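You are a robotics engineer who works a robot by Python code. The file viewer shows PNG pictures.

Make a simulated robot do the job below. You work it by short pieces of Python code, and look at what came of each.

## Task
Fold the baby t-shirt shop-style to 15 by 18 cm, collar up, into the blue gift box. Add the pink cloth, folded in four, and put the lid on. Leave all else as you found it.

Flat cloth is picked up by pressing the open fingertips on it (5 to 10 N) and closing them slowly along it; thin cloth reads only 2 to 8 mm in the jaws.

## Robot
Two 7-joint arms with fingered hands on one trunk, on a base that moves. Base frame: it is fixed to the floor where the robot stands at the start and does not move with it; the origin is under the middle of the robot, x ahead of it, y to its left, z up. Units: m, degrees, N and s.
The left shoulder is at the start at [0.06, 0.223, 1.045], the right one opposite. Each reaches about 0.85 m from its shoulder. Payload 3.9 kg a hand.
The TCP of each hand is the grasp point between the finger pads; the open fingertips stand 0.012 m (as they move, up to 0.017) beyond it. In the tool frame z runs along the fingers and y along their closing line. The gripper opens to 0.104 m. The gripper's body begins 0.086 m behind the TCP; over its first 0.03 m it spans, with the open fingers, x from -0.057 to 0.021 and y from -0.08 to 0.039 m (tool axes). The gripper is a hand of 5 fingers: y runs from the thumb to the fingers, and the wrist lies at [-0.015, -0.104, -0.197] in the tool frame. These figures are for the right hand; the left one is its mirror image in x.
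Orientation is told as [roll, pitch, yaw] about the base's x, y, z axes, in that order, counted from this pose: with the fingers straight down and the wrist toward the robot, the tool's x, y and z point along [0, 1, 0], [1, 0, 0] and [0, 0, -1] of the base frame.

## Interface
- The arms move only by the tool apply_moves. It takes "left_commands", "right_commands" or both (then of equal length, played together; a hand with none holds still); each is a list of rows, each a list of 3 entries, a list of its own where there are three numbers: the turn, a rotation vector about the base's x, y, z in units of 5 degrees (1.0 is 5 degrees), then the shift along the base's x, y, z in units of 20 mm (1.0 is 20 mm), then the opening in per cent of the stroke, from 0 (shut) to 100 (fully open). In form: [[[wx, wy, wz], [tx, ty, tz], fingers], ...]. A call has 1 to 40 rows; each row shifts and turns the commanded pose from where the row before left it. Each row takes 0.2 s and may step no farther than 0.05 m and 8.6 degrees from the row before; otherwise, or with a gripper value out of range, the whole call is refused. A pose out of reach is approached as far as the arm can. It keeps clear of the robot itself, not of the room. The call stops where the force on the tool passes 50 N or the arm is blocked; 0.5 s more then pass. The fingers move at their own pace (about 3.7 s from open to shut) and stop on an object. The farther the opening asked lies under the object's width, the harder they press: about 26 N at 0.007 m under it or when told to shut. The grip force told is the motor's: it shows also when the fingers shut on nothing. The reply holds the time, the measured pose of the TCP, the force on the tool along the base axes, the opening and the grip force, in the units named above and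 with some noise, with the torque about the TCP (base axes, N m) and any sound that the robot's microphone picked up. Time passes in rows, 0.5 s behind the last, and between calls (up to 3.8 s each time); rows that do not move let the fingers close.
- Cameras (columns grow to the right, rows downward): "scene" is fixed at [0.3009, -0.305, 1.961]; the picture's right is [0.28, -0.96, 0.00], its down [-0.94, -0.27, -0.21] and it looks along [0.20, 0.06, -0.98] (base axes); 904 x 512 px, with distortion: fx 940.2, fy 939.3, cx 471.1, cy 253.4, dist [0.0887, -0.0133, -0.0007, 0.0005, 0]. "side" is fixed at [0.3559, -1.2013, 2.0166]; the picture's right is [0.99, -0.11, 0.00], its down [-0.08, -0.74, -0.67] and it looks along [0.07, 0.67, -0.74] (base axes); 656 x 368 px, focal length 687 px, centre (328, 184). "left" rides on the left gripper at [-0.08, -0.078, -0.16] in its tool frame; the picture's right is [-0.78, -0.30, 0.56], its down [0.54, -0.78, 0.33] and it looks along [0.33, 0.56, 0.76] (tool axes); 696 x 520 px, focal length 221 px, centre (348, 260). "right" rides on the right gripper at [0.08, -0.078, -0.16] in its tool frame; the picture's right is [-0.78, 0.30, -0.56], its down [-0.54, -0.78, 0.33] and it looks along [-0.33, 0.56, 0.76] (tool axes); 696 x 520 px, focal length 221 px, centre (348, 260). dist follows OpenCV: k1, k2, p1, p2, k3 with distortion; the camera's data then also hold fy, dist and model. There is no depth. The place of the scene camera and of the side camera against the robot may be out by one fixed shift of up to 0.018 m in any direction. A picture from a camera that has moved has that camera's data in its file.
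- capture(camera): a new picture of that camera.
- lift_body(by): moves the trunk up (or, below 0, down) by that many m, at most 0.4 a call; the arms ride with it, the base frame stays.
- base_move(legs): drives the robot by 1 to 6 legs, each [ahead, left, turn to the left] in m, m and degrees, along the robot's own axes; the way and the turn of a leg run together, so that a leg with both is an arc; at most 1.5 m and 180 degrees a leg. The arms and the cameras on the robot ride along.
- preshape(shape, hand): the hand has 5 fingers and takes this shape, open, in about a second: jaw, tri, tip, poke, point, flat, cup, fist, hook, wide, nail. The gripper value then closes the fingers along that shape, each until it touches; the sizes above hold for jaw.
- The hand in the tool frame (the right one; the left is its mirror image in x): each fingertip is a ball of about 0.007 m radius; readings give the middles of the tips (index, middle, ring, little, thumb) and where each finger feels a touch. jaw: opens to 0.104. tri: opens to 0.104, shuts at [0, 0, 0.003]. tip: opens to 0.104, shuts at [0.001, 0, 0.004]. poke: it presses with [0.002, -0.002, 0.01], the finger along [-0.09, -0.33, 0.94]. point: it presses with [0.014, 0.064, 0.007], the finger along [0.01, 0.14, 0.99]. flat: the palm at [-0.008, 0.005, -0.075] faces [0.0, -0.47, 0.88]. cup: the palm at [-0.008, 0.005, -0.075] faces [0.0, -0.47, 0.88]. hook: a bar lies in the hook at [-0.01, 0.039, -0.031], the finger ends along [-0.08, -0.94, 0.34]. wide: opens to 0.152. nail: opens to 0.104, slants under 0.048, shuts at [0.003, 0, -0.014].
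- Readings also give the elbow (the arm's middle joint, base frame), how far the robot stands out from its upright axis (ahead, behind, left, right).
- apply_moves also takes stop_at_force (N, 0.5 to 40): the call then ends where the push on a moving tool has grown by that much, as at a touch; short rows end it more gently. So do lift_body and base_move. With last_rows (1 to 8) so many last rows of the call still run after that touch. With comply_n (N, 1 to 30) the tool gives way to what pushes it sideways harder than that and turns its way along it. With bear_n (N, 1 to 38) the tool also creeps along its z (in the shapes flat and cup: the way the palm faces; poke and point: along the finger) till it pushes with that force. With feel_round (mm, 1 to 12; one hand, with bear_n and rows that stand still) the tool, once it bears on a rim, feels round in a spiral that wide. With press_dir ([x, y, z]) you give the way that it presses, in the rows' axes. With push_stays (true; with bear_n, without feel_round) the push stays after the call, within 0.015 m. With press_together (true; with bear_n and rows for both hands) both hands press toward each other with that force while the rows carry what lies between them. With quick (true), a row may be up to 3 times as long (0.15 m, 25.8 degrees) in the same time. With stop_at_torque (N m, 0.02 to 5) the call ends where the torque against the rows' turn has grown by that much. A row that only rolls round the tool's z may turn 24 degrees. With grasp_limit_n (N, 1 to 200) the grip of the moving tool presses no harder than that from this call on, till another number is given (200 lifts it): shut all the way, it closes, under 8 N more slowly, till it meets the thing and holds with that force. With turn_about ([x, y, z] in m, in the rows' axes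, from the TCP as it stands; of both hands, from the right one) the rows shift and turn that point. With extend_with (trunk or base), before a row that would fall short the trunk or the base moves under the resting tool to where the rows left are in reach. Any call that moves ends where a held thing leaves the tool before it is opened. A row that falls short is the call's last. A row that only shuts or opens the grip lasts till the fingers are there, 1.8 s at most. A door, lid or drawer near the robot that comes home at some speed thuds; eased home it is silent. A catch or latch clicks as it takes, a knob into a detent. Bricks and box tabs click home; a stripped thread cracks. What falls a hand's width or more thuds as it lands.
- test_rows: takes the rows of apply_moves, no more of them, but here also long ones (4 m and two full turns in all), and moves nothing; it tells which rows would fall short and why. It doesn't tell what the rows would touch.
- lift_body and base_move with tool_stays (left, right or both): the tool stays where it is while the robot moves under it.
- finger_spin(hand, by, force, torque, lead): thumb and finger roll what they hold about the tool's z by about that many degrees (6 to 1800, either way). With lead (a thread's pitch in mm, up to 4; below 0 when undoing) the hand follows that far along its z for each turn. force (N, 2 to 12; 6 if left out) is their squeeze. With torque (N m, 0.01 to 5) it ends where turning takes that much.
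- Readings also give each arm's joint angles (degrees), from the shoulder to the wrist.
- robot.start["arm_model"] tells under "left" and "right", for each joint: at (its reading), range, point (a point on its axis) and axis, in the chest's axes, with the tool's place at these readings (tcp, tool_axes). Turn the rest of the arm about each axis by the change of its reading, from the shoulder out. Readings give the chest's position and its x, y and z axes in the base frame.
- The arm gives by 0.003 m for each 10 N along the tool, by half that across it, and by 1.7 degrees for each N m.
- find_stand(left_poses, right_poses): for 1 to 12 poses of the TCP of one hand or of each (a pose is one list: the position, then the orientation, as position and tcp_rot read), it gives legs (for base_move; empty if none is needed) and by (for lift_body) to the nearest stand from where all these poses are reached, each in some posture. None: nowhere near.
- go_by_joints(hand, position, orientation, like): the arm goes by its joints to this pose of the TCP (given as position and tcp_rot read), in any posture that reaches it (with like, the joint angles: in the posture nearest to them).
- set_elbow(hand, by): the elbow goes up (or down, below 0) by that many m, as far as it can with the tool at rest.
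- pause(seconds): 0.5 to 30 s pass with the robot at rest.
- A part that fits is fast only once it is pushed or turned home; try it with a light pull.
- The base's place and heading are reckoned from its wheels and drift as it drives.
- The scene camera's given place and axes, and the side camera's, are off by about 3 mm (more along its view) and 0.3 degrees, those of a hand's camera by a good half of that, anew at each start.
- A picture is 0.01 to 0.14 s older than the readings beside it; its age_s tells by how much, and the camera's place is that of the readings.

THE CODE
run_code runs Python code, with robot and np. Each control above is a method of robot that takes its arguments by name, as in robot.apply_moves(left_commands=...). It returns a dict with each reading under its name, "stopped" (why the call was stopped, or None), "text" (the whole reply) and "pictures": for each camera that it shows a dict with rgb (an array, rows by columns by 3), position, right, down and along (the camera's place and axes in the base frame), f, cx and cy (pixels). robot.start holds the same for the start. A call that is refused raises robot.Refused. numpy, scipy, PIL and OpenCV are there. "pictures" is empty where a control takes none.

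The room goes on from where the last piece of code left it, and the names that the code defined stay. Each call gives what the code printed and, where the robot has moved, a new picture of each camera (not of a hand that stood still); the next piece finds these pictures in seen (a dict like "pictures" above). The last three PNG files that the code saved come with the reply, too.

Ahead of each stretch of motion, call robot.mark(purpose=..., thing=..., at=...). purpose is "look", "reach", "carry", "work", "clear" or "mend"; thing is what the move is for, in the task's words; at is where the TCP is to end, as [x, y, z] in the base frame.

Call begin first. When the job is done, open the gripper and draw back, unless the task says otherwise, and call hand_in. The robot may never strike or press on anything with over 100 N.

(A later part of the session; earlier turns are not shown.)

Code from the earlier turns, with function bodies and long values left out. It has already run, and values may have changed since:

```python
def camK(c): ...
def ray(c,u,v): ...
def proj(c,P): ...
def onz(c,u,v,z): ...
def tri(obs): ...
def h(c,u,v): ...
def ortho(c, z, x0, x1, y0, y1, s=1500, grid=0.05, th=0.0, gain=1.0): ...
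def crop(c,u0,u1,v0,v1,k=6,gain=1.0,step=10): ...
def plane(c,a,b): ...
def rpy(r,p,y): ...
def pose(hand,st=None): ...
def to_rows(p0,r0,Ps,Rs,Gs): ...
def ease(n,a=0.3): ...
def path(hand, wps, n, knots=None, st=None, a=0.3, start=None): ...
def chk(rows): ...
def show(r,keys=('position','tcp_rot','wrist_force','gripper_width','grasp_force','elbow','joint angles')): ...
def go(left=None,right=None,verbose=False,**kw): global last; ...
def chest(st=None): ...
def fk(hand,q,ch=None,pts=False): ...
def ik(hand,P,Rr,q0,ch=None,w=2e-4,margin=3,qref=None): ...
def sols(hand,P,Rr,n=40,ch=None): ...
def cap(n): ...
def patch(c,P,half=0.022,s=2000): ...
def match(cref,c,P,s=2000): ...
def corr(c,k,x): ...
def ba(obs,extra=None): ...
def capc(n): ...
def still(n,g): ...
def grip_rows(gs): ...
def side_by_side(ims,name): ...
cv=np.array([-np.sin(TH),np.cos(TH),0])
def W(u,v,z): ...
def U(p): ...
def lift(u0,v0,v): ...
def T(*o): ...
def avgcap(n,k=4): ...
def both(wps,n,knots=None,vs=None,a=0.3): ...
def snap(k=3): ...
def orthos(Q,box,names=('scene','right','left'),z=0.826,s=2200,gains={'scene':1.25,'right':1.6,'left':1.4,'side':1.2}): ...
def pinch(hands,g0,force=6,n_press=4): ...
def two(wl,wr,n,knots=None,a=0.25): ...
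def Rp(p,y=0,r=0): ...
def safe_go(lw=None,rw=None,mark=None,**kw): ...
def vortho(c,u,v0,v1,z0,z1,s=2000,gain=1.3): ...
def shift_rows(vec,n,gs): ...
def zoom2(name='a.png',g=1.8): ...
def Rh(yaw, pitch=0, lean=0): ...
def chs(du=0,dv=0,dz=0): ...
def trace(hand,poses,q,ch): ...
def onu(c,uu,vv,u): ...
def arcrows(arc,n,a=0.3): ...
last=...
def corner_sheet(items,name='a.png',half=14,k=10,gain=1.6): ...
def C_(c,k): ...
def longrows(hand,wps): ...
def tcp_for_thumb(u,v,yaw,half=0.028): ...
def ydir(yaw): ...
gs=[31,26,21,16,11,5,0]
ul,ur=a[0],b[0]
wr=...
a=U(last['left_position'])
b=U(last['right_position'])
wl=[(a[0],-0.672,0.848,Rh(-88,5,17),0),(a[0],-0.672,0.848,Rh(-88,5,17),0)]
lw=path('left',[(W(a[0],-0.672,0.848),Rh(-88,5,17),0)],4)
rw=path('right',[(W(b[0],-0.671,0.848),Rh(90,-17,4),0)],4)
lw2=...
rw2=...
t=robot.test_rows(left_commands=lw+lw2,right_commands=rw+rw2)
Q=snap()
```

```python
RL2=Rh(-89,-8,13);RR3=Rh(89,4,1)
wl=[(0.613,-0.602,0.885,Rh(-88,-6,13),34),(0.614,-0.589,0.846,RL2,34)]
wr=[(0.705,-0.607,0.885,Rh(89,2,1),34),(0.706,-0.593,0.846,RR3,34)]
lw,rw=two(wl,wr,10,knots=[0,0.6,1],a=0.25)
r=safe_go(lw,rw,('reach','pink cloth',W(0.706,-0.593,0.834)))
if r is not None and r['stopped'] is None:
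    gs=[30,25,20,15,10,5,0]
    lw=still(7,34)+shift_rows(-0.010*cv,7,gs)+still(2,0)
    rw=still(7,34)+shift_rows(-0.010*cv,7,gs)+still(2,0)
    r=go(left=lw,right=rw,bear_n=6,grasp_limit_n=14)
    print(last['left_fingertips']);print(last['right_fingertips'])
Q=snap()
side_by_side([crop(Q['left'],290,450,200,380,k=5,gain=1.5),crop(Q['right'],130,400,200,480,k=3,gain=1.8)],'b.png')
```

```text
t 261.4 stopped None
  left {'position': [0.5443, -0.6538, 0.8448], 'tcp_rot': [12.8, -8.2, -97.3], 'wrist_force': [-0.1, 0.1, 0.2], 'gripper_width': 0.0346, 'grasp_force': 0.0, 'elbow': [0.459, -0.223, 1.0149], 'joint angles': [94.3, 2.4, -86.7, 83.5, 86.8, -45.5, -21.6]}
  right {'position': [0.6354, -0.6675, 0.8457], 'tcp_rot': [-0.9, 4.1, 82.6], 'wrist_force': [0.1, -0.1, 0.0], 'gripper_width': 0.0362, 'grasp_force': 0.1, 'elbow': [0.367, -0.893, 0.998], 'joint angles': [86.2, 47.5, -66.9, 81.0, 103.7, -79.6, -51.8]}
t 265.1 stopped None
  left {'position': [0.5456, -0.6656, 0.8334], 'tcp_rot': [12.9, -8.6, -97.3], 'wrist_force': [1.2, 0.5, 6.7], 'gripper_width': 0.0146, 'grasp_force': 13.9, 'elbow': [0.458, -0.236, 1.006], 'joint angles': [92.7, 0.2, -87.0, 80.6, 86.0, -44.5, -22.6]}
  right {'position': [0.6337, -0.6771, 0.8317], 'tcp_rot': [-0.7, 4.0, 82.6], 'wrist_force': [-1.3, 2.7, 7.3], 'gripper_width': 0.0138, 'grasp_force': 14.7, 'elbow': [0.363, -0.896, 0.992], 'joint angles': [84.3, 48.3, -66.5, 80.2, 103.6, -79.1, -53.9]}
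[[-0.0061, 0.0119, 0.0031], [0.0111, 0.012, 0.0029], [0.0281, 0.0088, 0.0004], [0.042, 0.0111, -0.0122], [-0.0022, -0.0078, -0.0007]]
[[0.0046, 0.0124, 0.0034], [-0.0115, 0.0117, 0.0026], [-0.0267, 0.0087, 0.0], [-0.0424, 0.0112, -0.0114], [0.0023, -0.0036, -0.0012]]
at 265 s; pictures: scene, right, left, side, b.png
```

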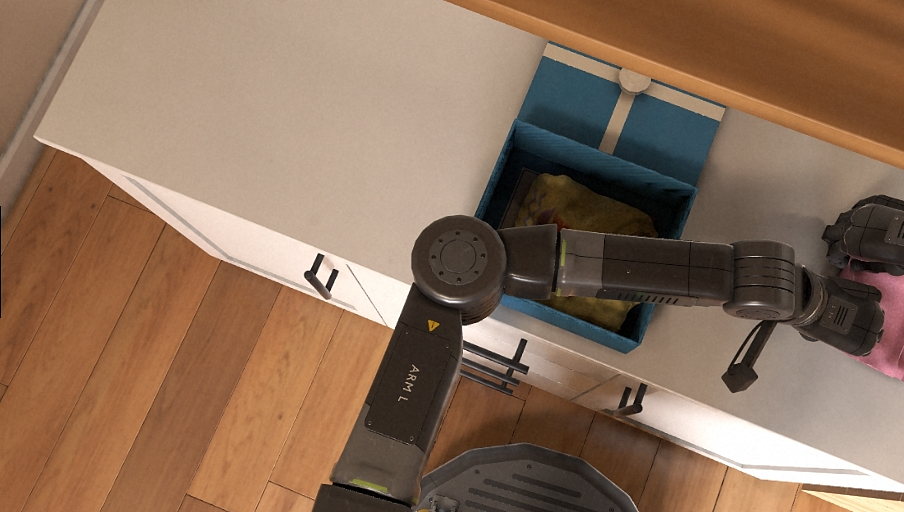

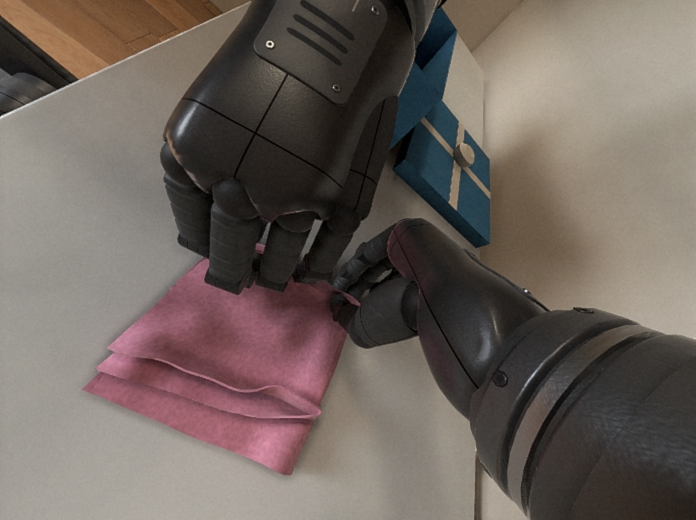

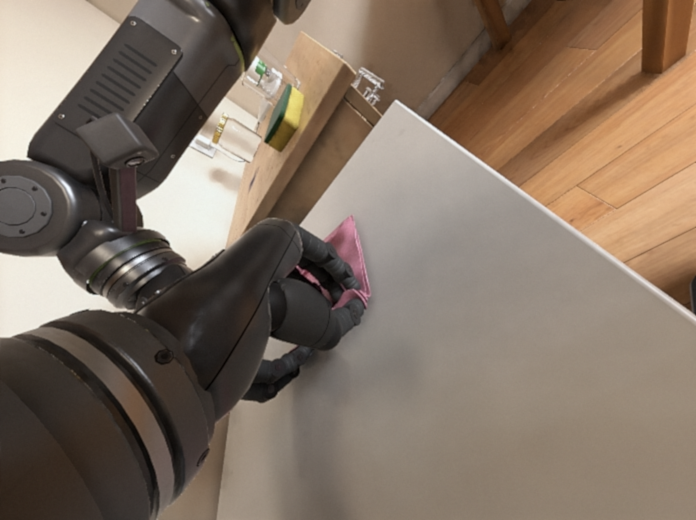

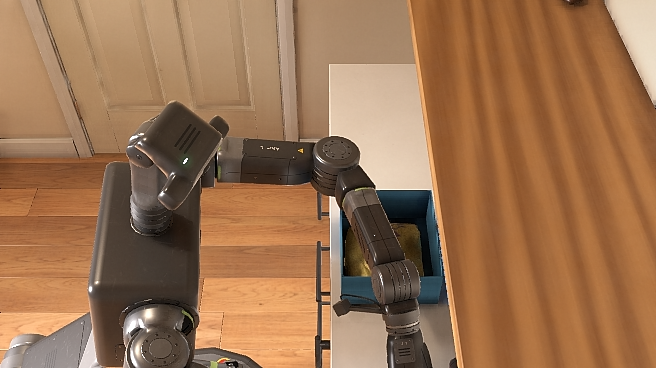

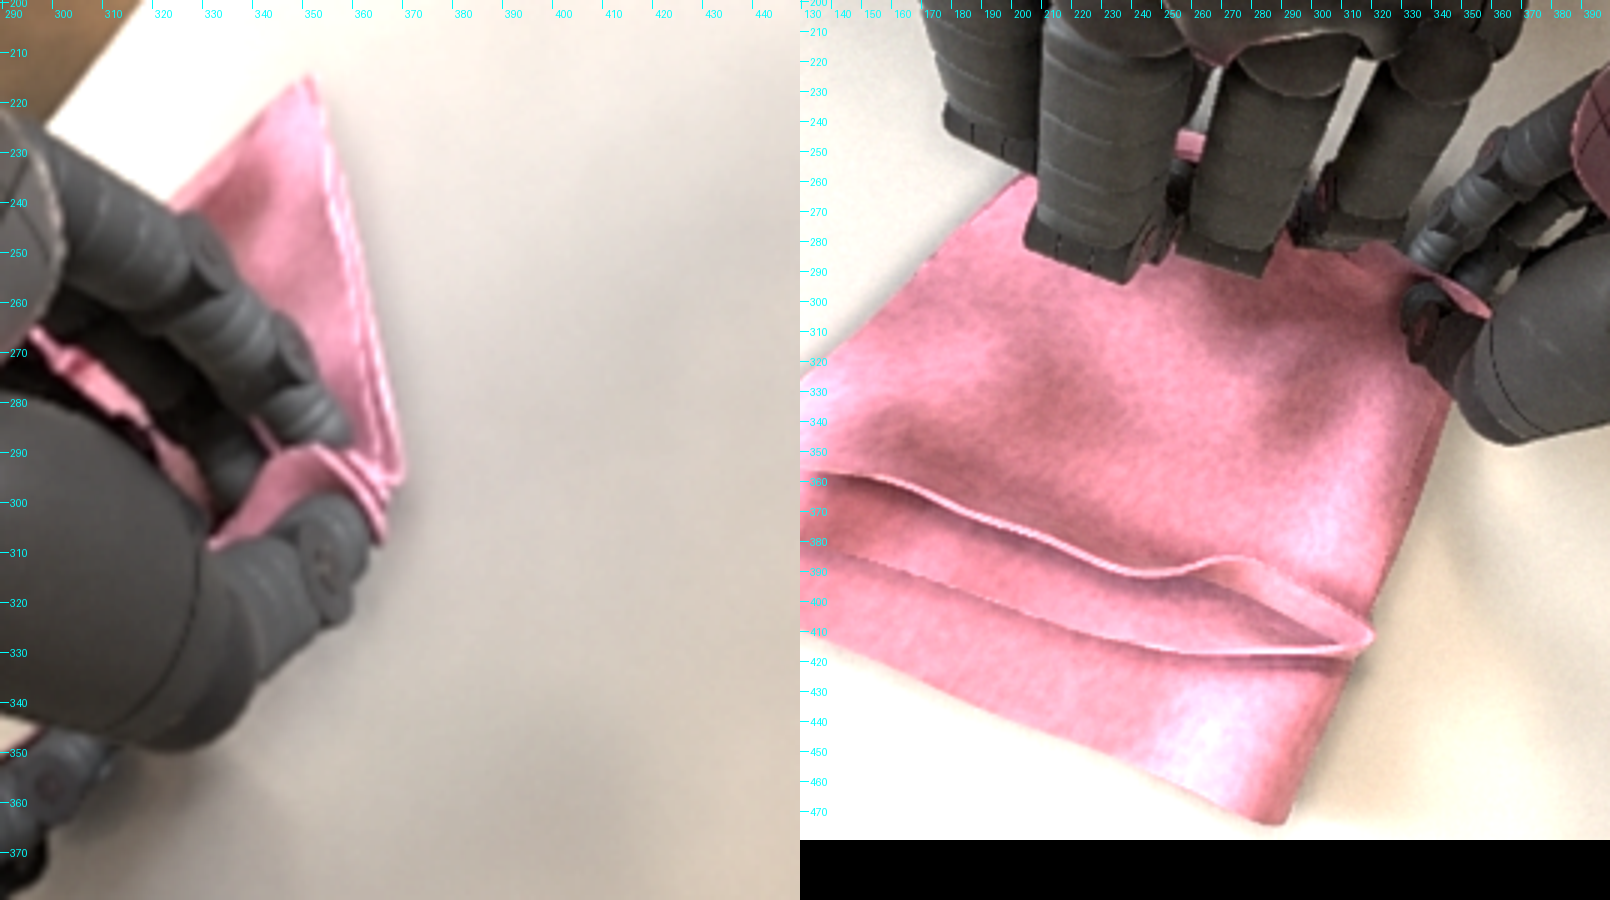

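```python
a=U(last['left_position']);b=U(last['right_position']);print(a,b)
du=b[0]-a[0]
pts=[(a[0],-0.598,0.85,0),(0.603,-0.568,0.922,0),(0.558,-0.485,0.982,0),(0.539,-0.395,0.980,1),(0.538,-0.315,0.942,2)]
wl=[(u,v,z,Rh(-89,-8-t,13),0) for u,v,z,t in pts]
wr=[(u+du,v-0.001,z-0.001,Rh(89,4+t,1+2.5*t),0) for u,v,z,t in pts]
lw,rw=two(wl,wr,30,knots=[0,0.08,0.3,0.56,0.78,1],a=0.2);print(chk(lw),chk(rw))
r=safe_go(lw,rw,('carry','pink cloth',W(0.538+du,-0.238,0.89)))
Q=snap()
```

```text
[ 0.6164 -0.6006  0.8334] [ 0.7052 -0.6022  0.8317]
(np.float64(0.0202), np.float64(0.25)) (np.float64(0.0202), np.float64(0.66))
t 272.3 stopped None
  left {'position': [0.5005, -0.3736, 0.9384], 'tcp_rot': [13.2, -9.5, -97.7], 'wrist_force': [1.0, 0.0, 0.3], 'gripper_width': 0.007, 'grasp_force': 14.3, 'elbow': [0.353, 0.023, 1.032], 'joint angles': [93.7, 50.3, -69.4, 117.7, 108.3, -59.8, -36.4]}
  right {'position': [0.5884, -0.3855, 0.9381], 'tcp_rot': [-6.3, 6.2, 81.8], 'wrist_force': [-1.1, -0.1, 0.1], 'gripper_width': 0.0067, 'grasp_force': 13.8, 'elbow': [0.456, -0.735, 1.059], 'joint angles': [100.6, 15.9, -73.2, 86.7, 90.2, -75.6, -13.0]}
at 272 s; pictures: scene, right, left, side
```

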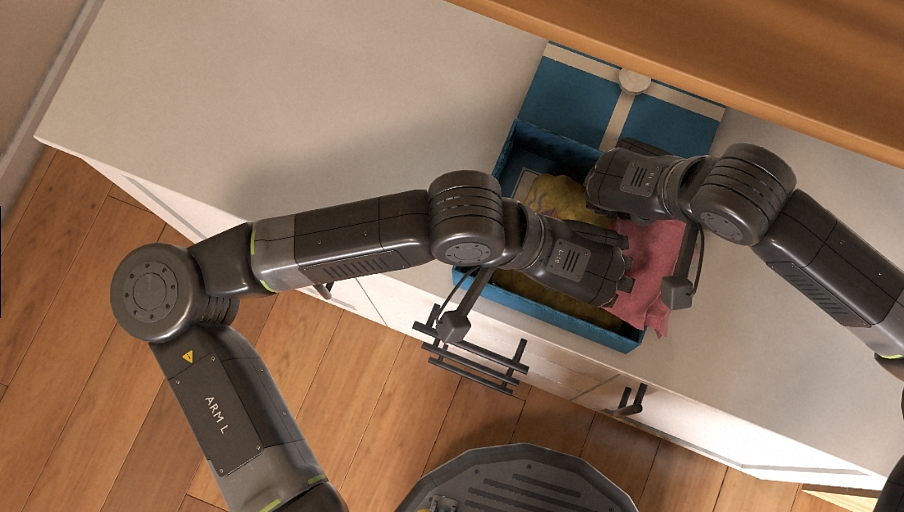

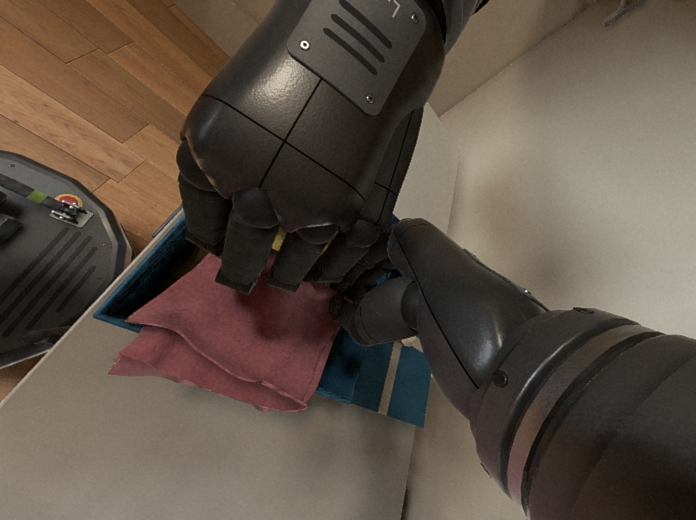

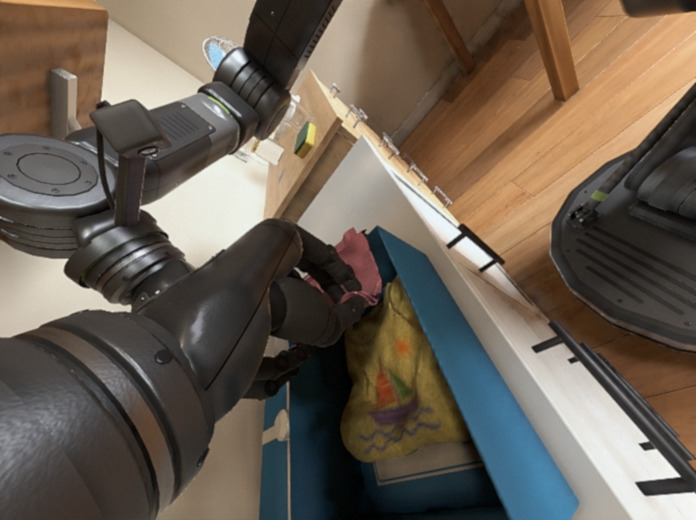

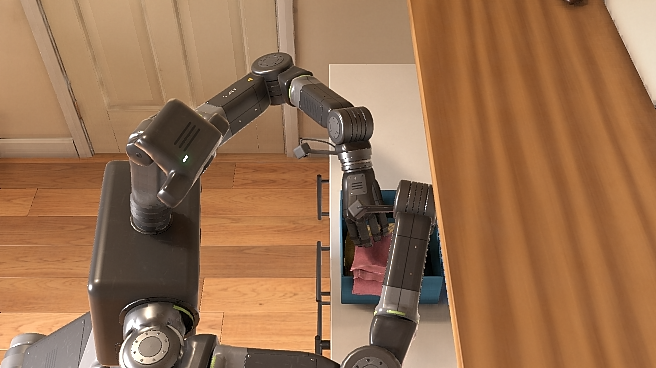

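```python
side_by_side([crop(Q['right'],90,360,240,430,k=4,gain=1.9),crop(Q['scene'],600,710,190,350,k=5,gain=1.4)],'a.png')
side_by_side([crop(Q['left'],300,420,210,330,k=7,gain=1.7),crop(Q['side'],335,405,225,310,k=10,gain=1.4)],'b.png')
print(T(('right',108,374),('scene',660,336)),T(('right',126,320),('scene',643,329)))
```

```text
(array([ 0.519 , -0.4124,  0.9071]), array([0.0029, 0.0029])) (array([ 0.5124, -0.3858,  0.9371]), array([0.0003, 0.0003]))
at 272 s; pictures: a.png, b.png
```

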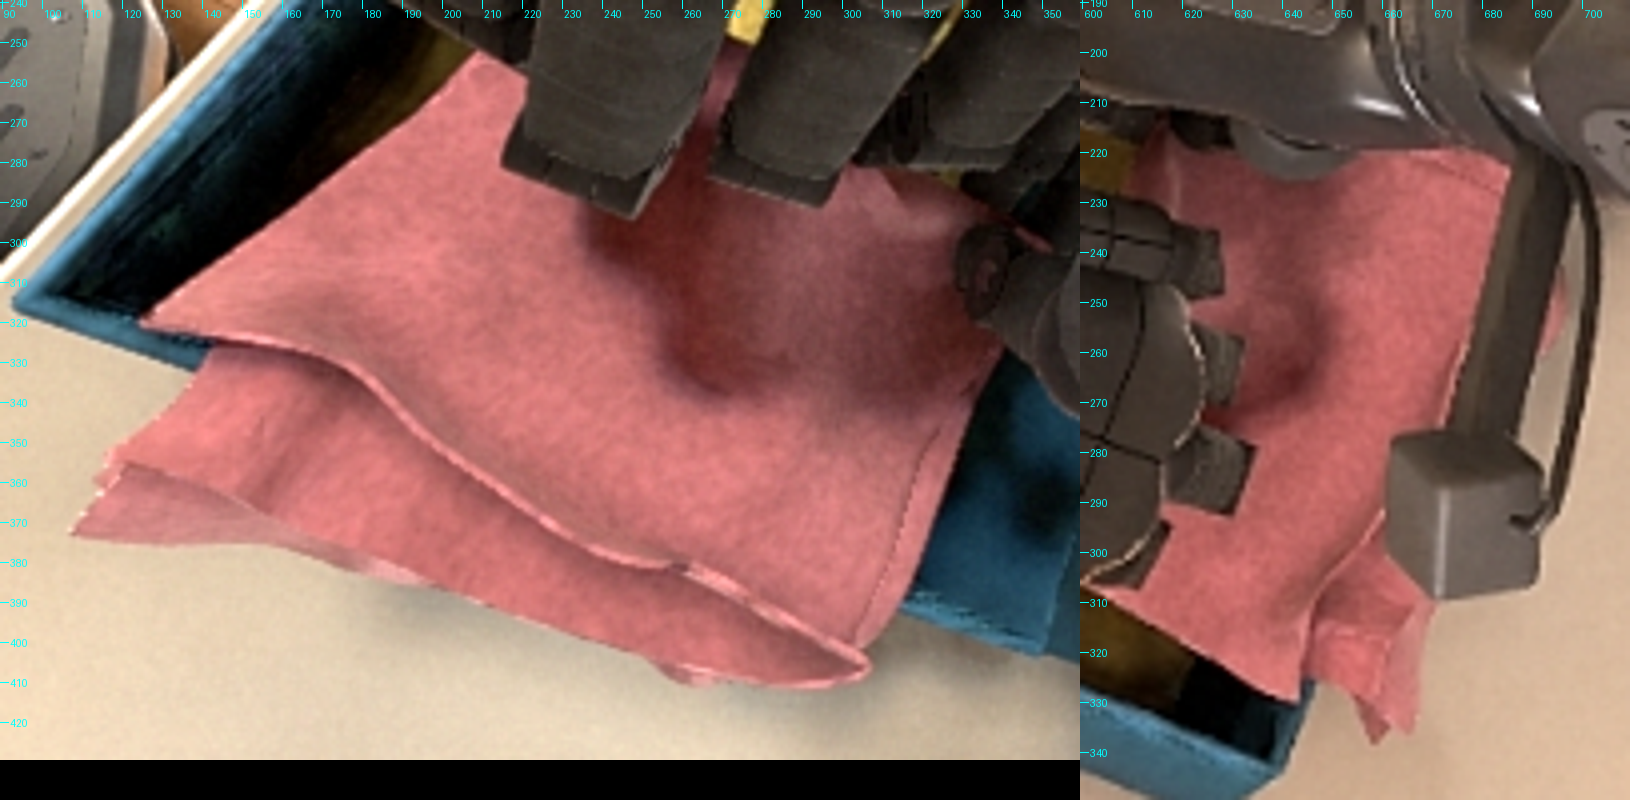

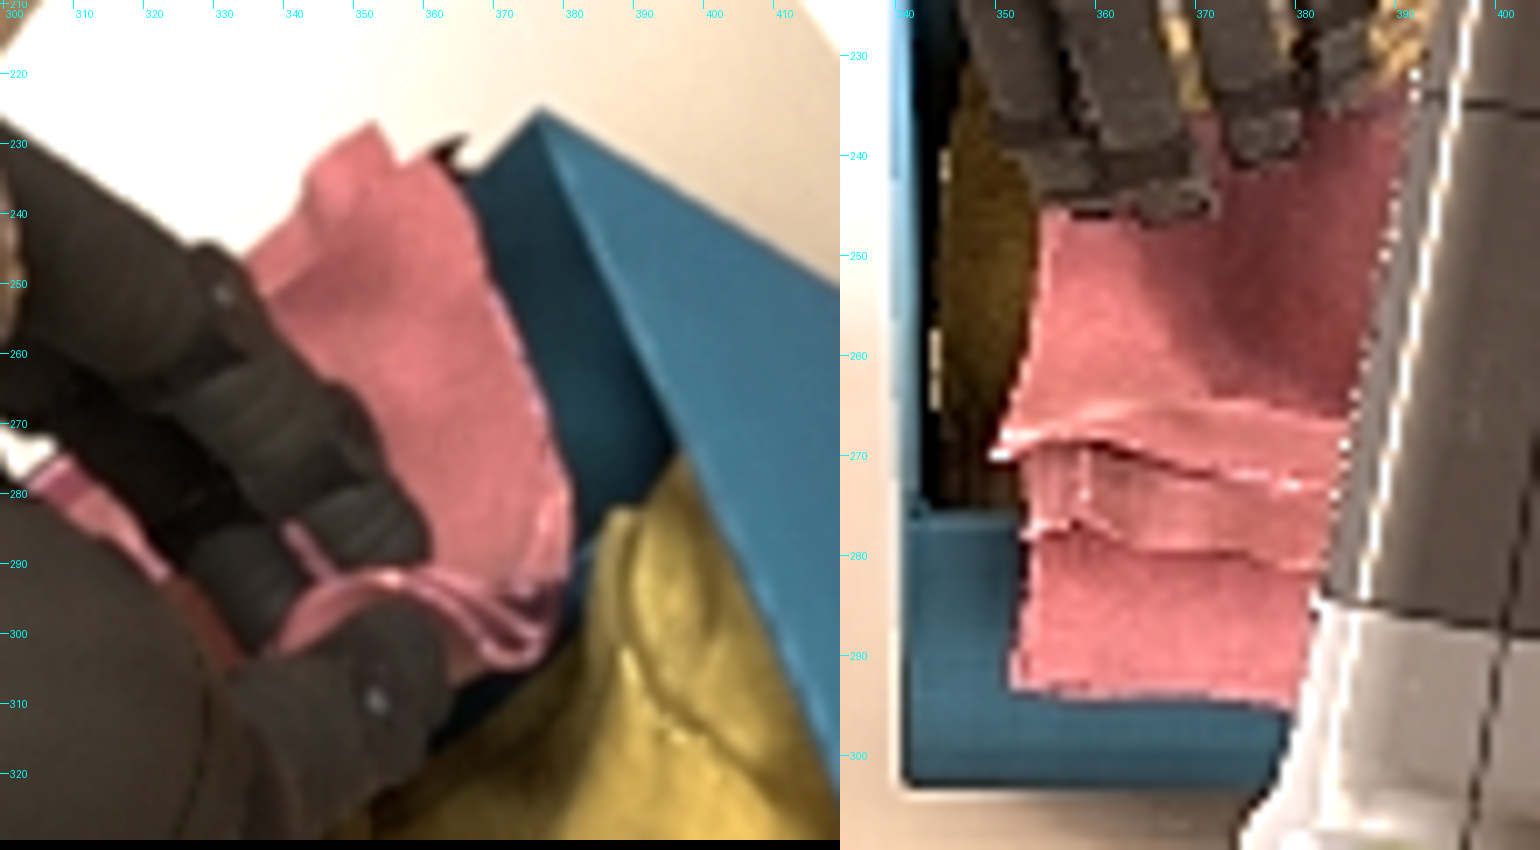

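```python
a=U(last['left_position']);b=U(last['right_position']);print(a,b)
du=0.0885
pts=[(0.539,-0.275,0.914,5),(0.540,-0.237,0.897,7)]
wl=[(u,v,z,Rh(-89,-8-t,13),0) for u,v,z,t in pts]
wr=[(u+du,v-0.001,z+0.002,Rh(89,4+t,7),0) for u,v,z,t in pts]
lw,rw=two(wl,wr,12,knots=[0,0.52,1],a=0.25);print(chk(lw),chk(rw))
r=safe_go(lw,rw,('carry','pink cloth',W(0.54+du,-0.238,0.899)))
Q=snap()
side_by_side([crop(Q['right'],90,390,240,490,k=3,gain=1.9),crop(Q['scene'],520,690,190,350,k=5,gain=1.6)],'a.png')
side_by_side([crop(Q['left'],300,420,210,330,k=7,gain=1.9),crop(Q['side'],335,405,200,285,k=10,gain=1.6)],'b.png')
```

```text
[ 0.539  -0.3155  0.9384] [ 0.6277 -0.3175  0.9381]
(np.float64(0.0102), np.float64(0.77)) (np.float64(0.0101), np.float64(0.6))
t 275.0 stopped None
  left {'position': [0.51, -0.2955, 0.8973], 'tcp_rot': [13.5, -15.0, -98.7], 'wrist_force': [2.1, 0.0, 0.0], 'gripper_width': 0.007, 'grasp_force': 14.4, 'elbow': [0.287, 0.066, 1.006], 'joint angles': [82.0, 63.4, -65.9, 114.3, 120.5, -58.5, -60.1]}
  right {'position': [0.5983, -0.3064, 0.8991], 'tcp_rot': [-7.1, 10.6, 81.4], 'wrist_force': [-1.8, -0.3, -0.2], 'gripper_width': 0.0051, 'grasp_force': 14.0, 'elbow': [0.462, -0.647, 1.058], 'joint angles': [100.8, 0.7, -78.8, 71.7, 86.2, -73.7, -13.0]}
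at 275 s; pictures: scene, right, left, side, a.png, b.png
```

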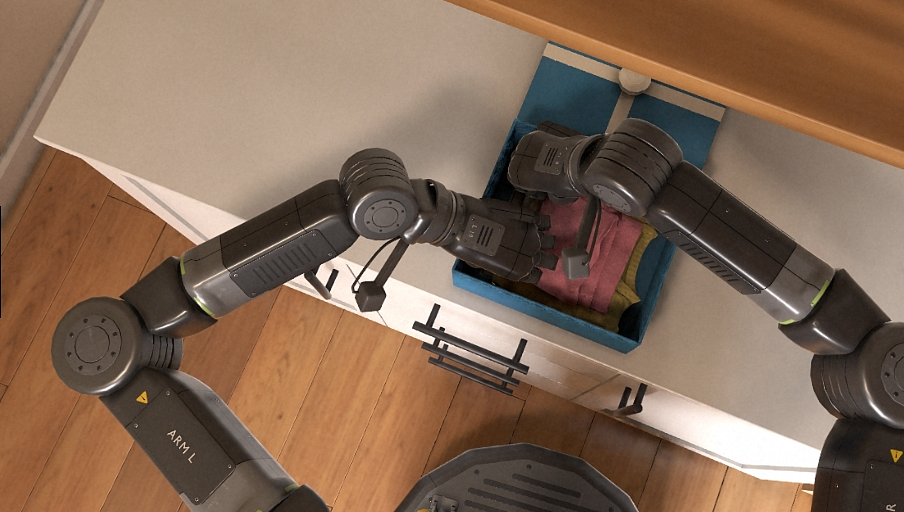

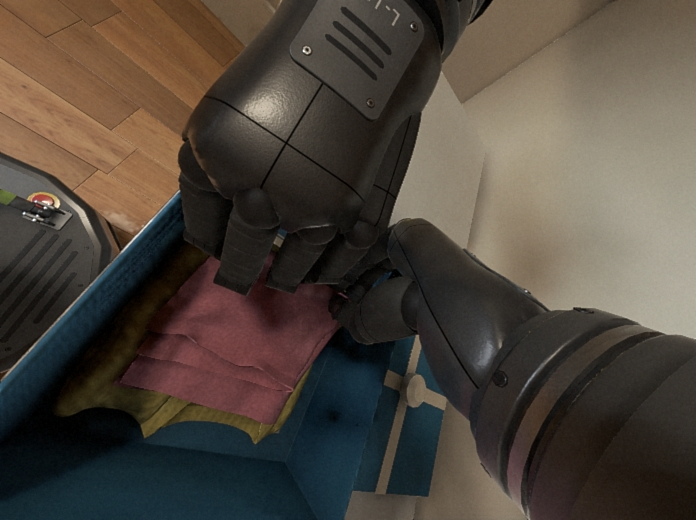

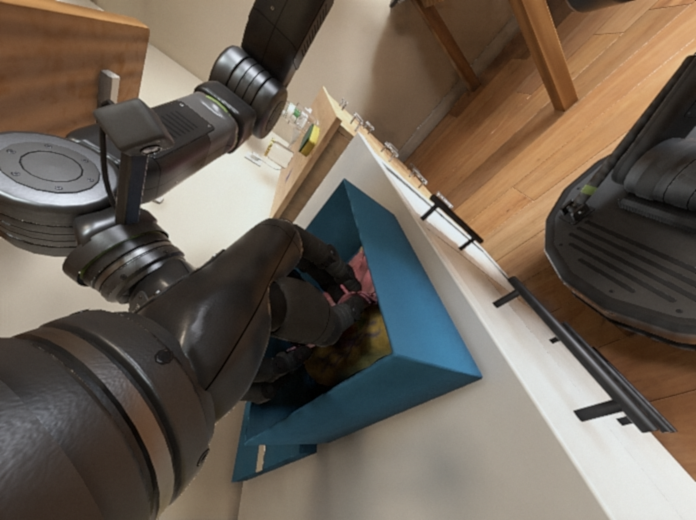

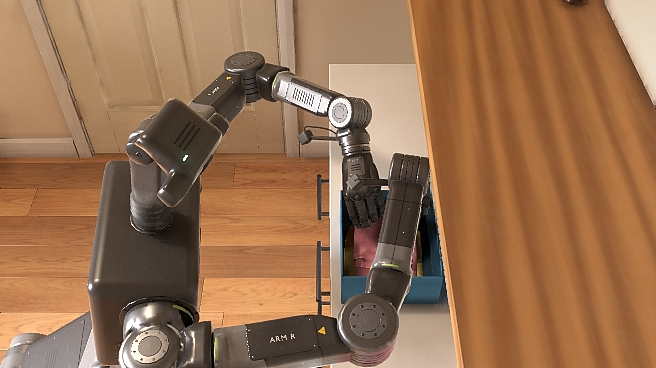

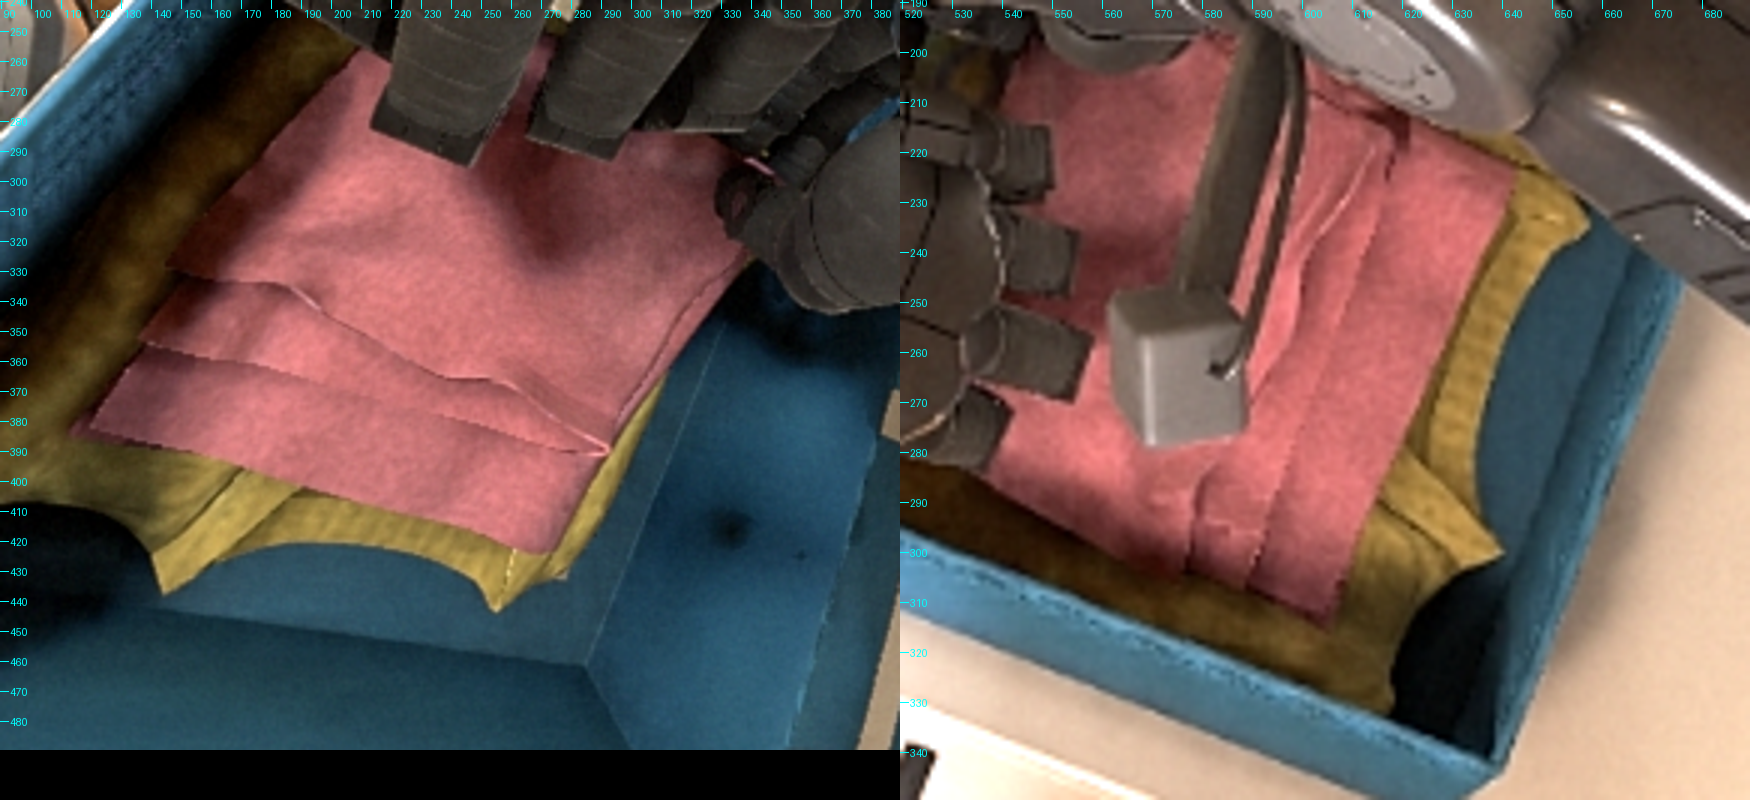

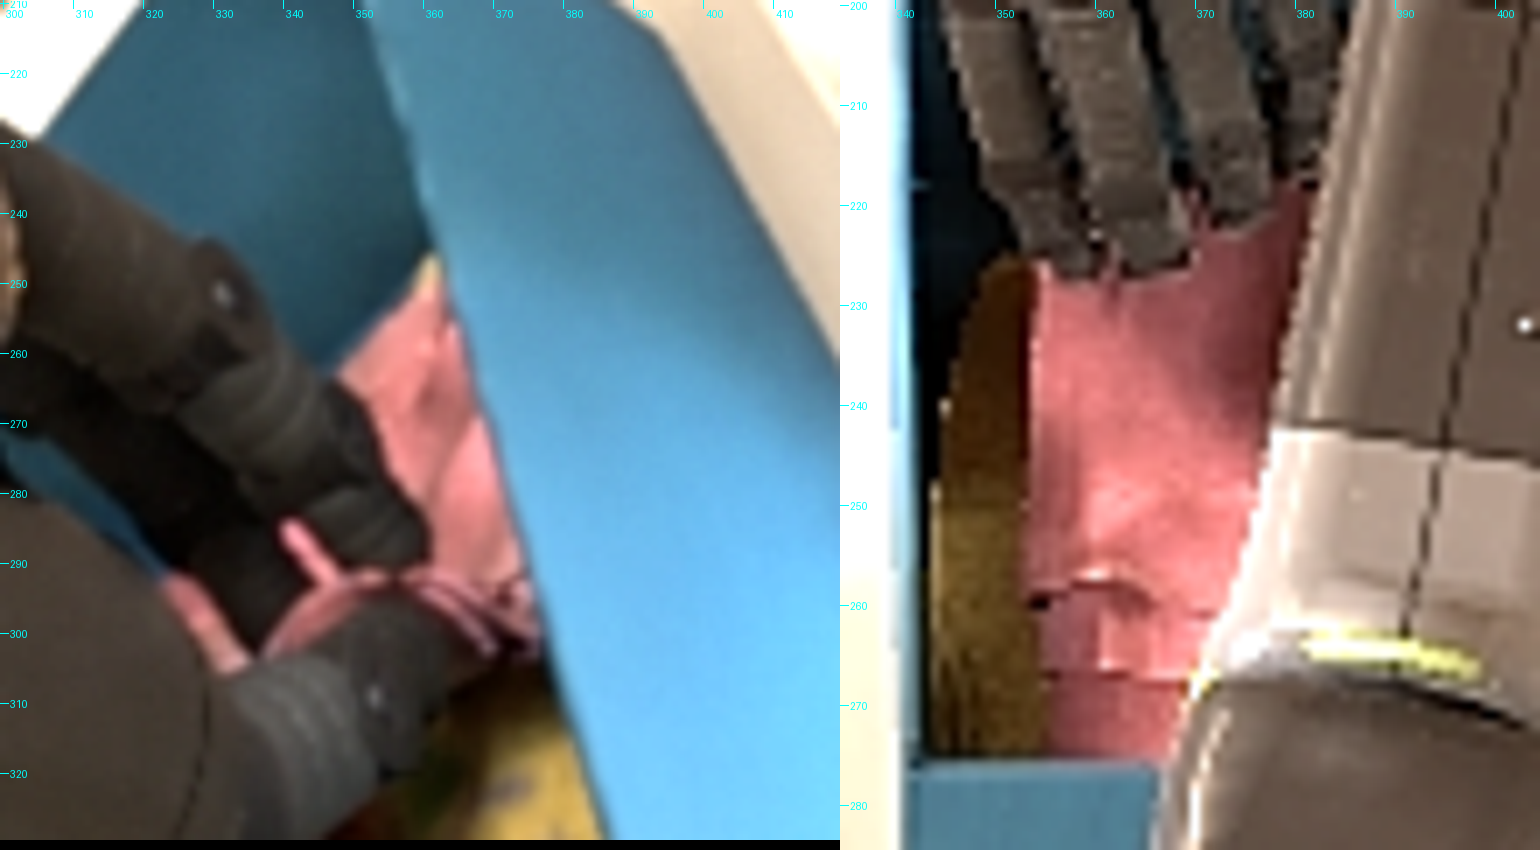

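```python
def ends(pp): 
    for n,(r_,s_) in pp.items(): print(n,T(('right',*r_),('scene',*s_)))
ends({'top':((146,329),(577,304)),'2nd':((136,354),(588,307)),'low':((113,384),(605,315)),'far top':((293,389),(616.5,216)),'far low':((271,423),(642,223))})
a=U(last['left_position']);b=U(last['right_position']);print(a,b)
wl=[(a[0]+0.002,-0.262,0.896,Rh(-89,-20,13),0)]
wr=[(b[0]-0.002,-0.263,0.898,Rh(89,16,7),0)]
lw,rw=two(wl,wr,7,knots=[0,1],a=0.25)
r=safe_go(lw,rw,('carry','pink cloth',W(b[0]-0.002,-0.263,0.898)))
Q=snap()
side_by_side([crop(Q['right'],90,390,220,470,k=3,gain=1.9),crop(Q['scene'],520,690,190,350,k=5,gain=1.6)],'a.png')
side_by_side([crop(Q['left'],300,420,210,330,k=7,gain=1.9),crop(Q['side'],335,405,200,285,k=10,gain=1.6)],'b.png')
```

```text
top (array([ 0.5226, -0.312 ,  0.8699]), array([0.0015, 0.0015]))
2nd (array([ 0.526 , -0.3266,  0.8633]), array([0.0002, 0.0002]))
low (array([ 0.5263, -0.3488,  0.8518]), array([0.0009, 0.0009]))
far top (array([ 0.6429, -0.3185,  0.8597]), array([0.0004, 0.0004]))
far low (array([ 0.6522, -0.3532,  0.8351]), array([0.0019, 0.0019]))
[ 0.5398 -0.2368  0.8973] [ 0.6287 -0.2378  0.8991]
t 276.9 stopped None
  left {'position': [0.5089, -0.3204, 0.8959], 'tcp_rot': [13.6, -19.5, -100.3], 'wrist_force': [-0.1, 0.5, 0.0], 'gripper_width': 0.007, 'grasp_force': 14.0, 'elbow': [0.297, 0.059, 0.995], 'joint angles': [79.4, 60.8, -65.0, 113.8, 122.5, -55.7, -61.9]}
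  right {'position': [0.5936, -0.3317, 0.8984], 'tcp_rot': [-7.2, 16.0, 80.5], 'wrist_force': [0.0, -0.2, -0.3], 'gripper_width': 0.0041, 'grasp_force': 13.9, 'elbow': [0.463, -0.654, 1.065], 'joint angles': [102.1, 1.9, -80.0, 73.3, 86.5, -78.4, -11.8]}
at 277 s; pictures: scene, right, left, side, a.png, b.png
```

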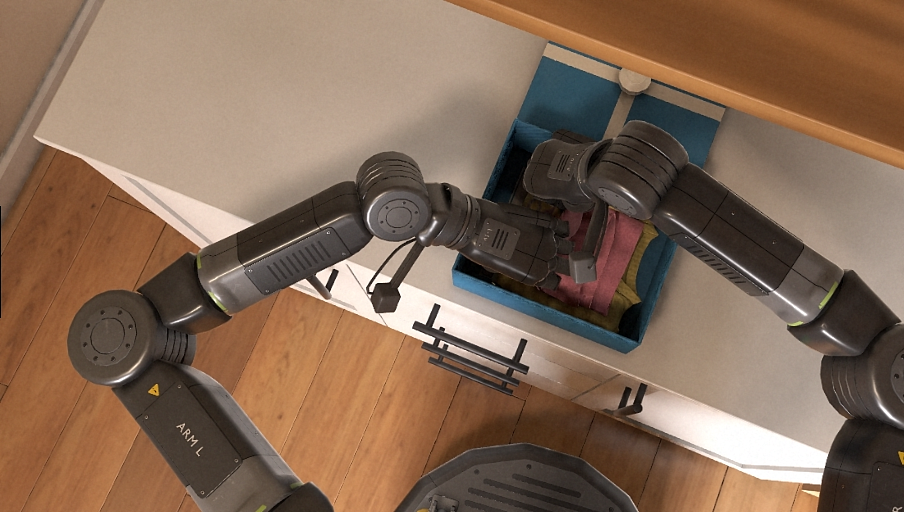

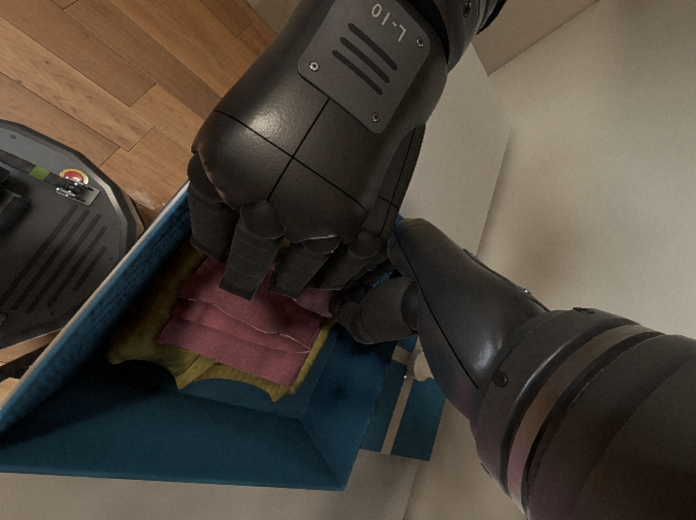

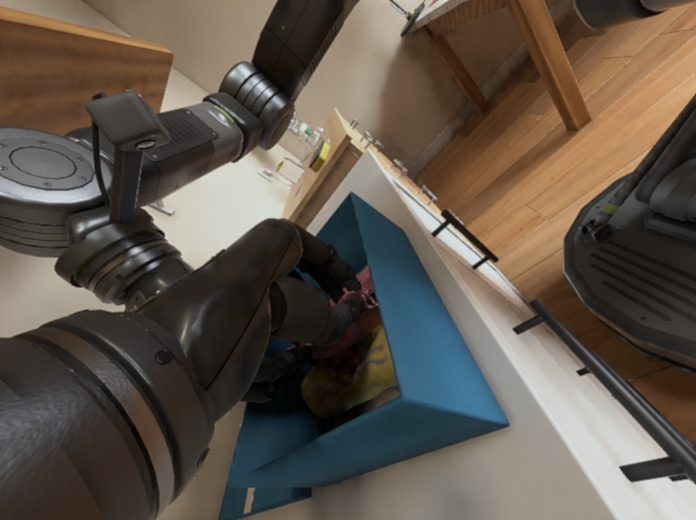

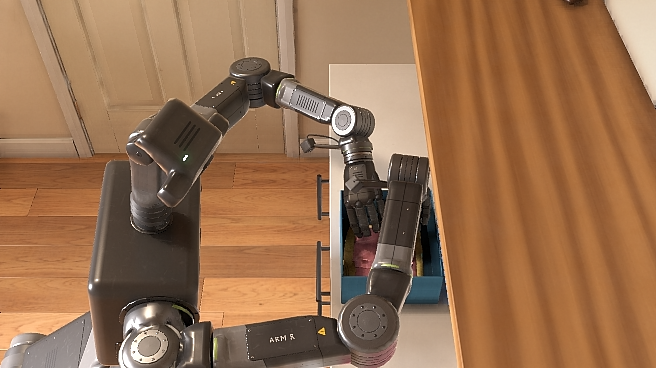

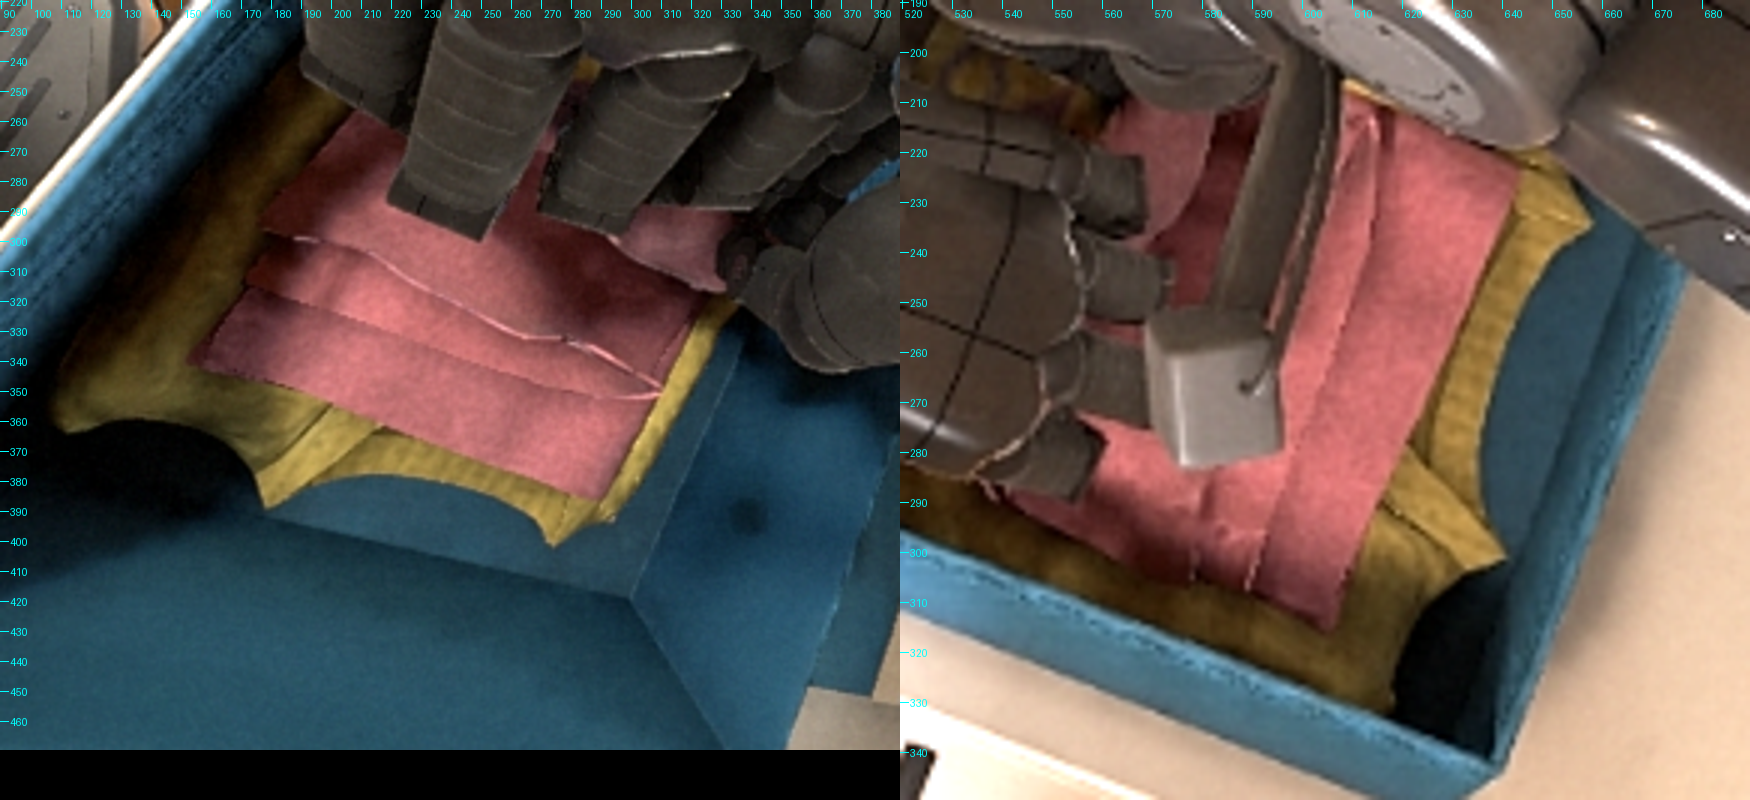

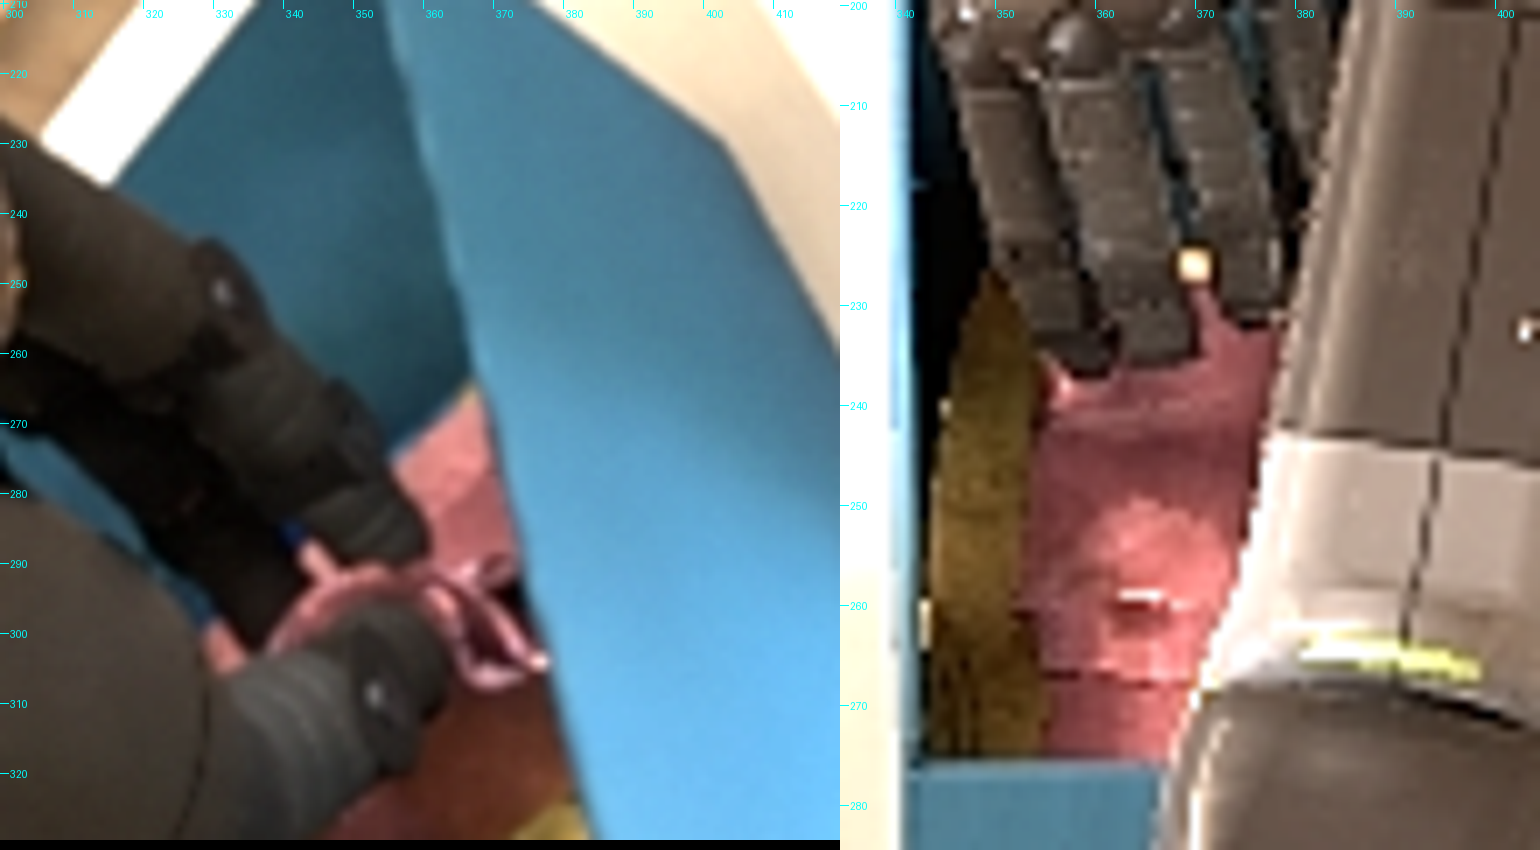

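```python
a=U(last['left_position']);b=U(last['right_position']);print(a,b)
pts=[(-0.282,0.926,7),(-0.312,0.945,3),(-0.334,0.947,1)]
wl=[(a[0],v,z+0.002,Rh(-89,-8-t,13),0) for v,z,t in pts]
wr=[(b[0],v-0.001,z-0.002,Rh(89,4+t,7),0) for v,z,t in pts]
lw,rw=two(wl,wr,11,knots=[0,0.38,0.76,1],a=0.25)
r=safe_go(lw,rw,('mend','pink cloth',W(b[0],-0.265,0.888)))
Q=snap()
side_by_side([crop(Q['right'],130,390,200,420,k=4,gain=1.9),crop(Q['scene'],540,710,190,350,k=5,gain=1.6)],'a.png')
side_by_side([crop(Q['left'],300,440,230,370,k=6,gain=1.9),crop(Q['side'],335,405,200,285,k=10,gain=1.6)],'b.png')
```

```text
[ 0.5414 -0.2617  0.8959] [ 0.6269 -0.2635  0.8984]
t 279.5 stopped None
  left {'position': [0.501, -0.3931, 0.9493], 'tcp_rot': [13.3, -9.3, -97.7], 'wrist_force': [-0.1, 0.7, 0.0], 'gripper_width': 0.007, 'grasp_force': 14.5, 'elbow': [0.368, 0.009, 1.042], 'joint angles': [96.9, 47.0, -70.9, 116.8, 107.5, -59.4, -32.9]}
  right {'position': [0.5862, -0.4031, 0.9446], 'tcp_rot': [-7.0, 5.1, 81.8], 'wrist_force': [0.3, 0.1, 0.2], 'gripper_width': 0.003, 'grasp_force': 13.8, 'elbow': [0.451, -0.754, 1.058], 'joint angles': [100.7, 19.4, -72.2, 90.1, 90.8, -75.5, -13.1]}
at 280 s; pictures: scene, right, left, side, a.png, b.png
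```

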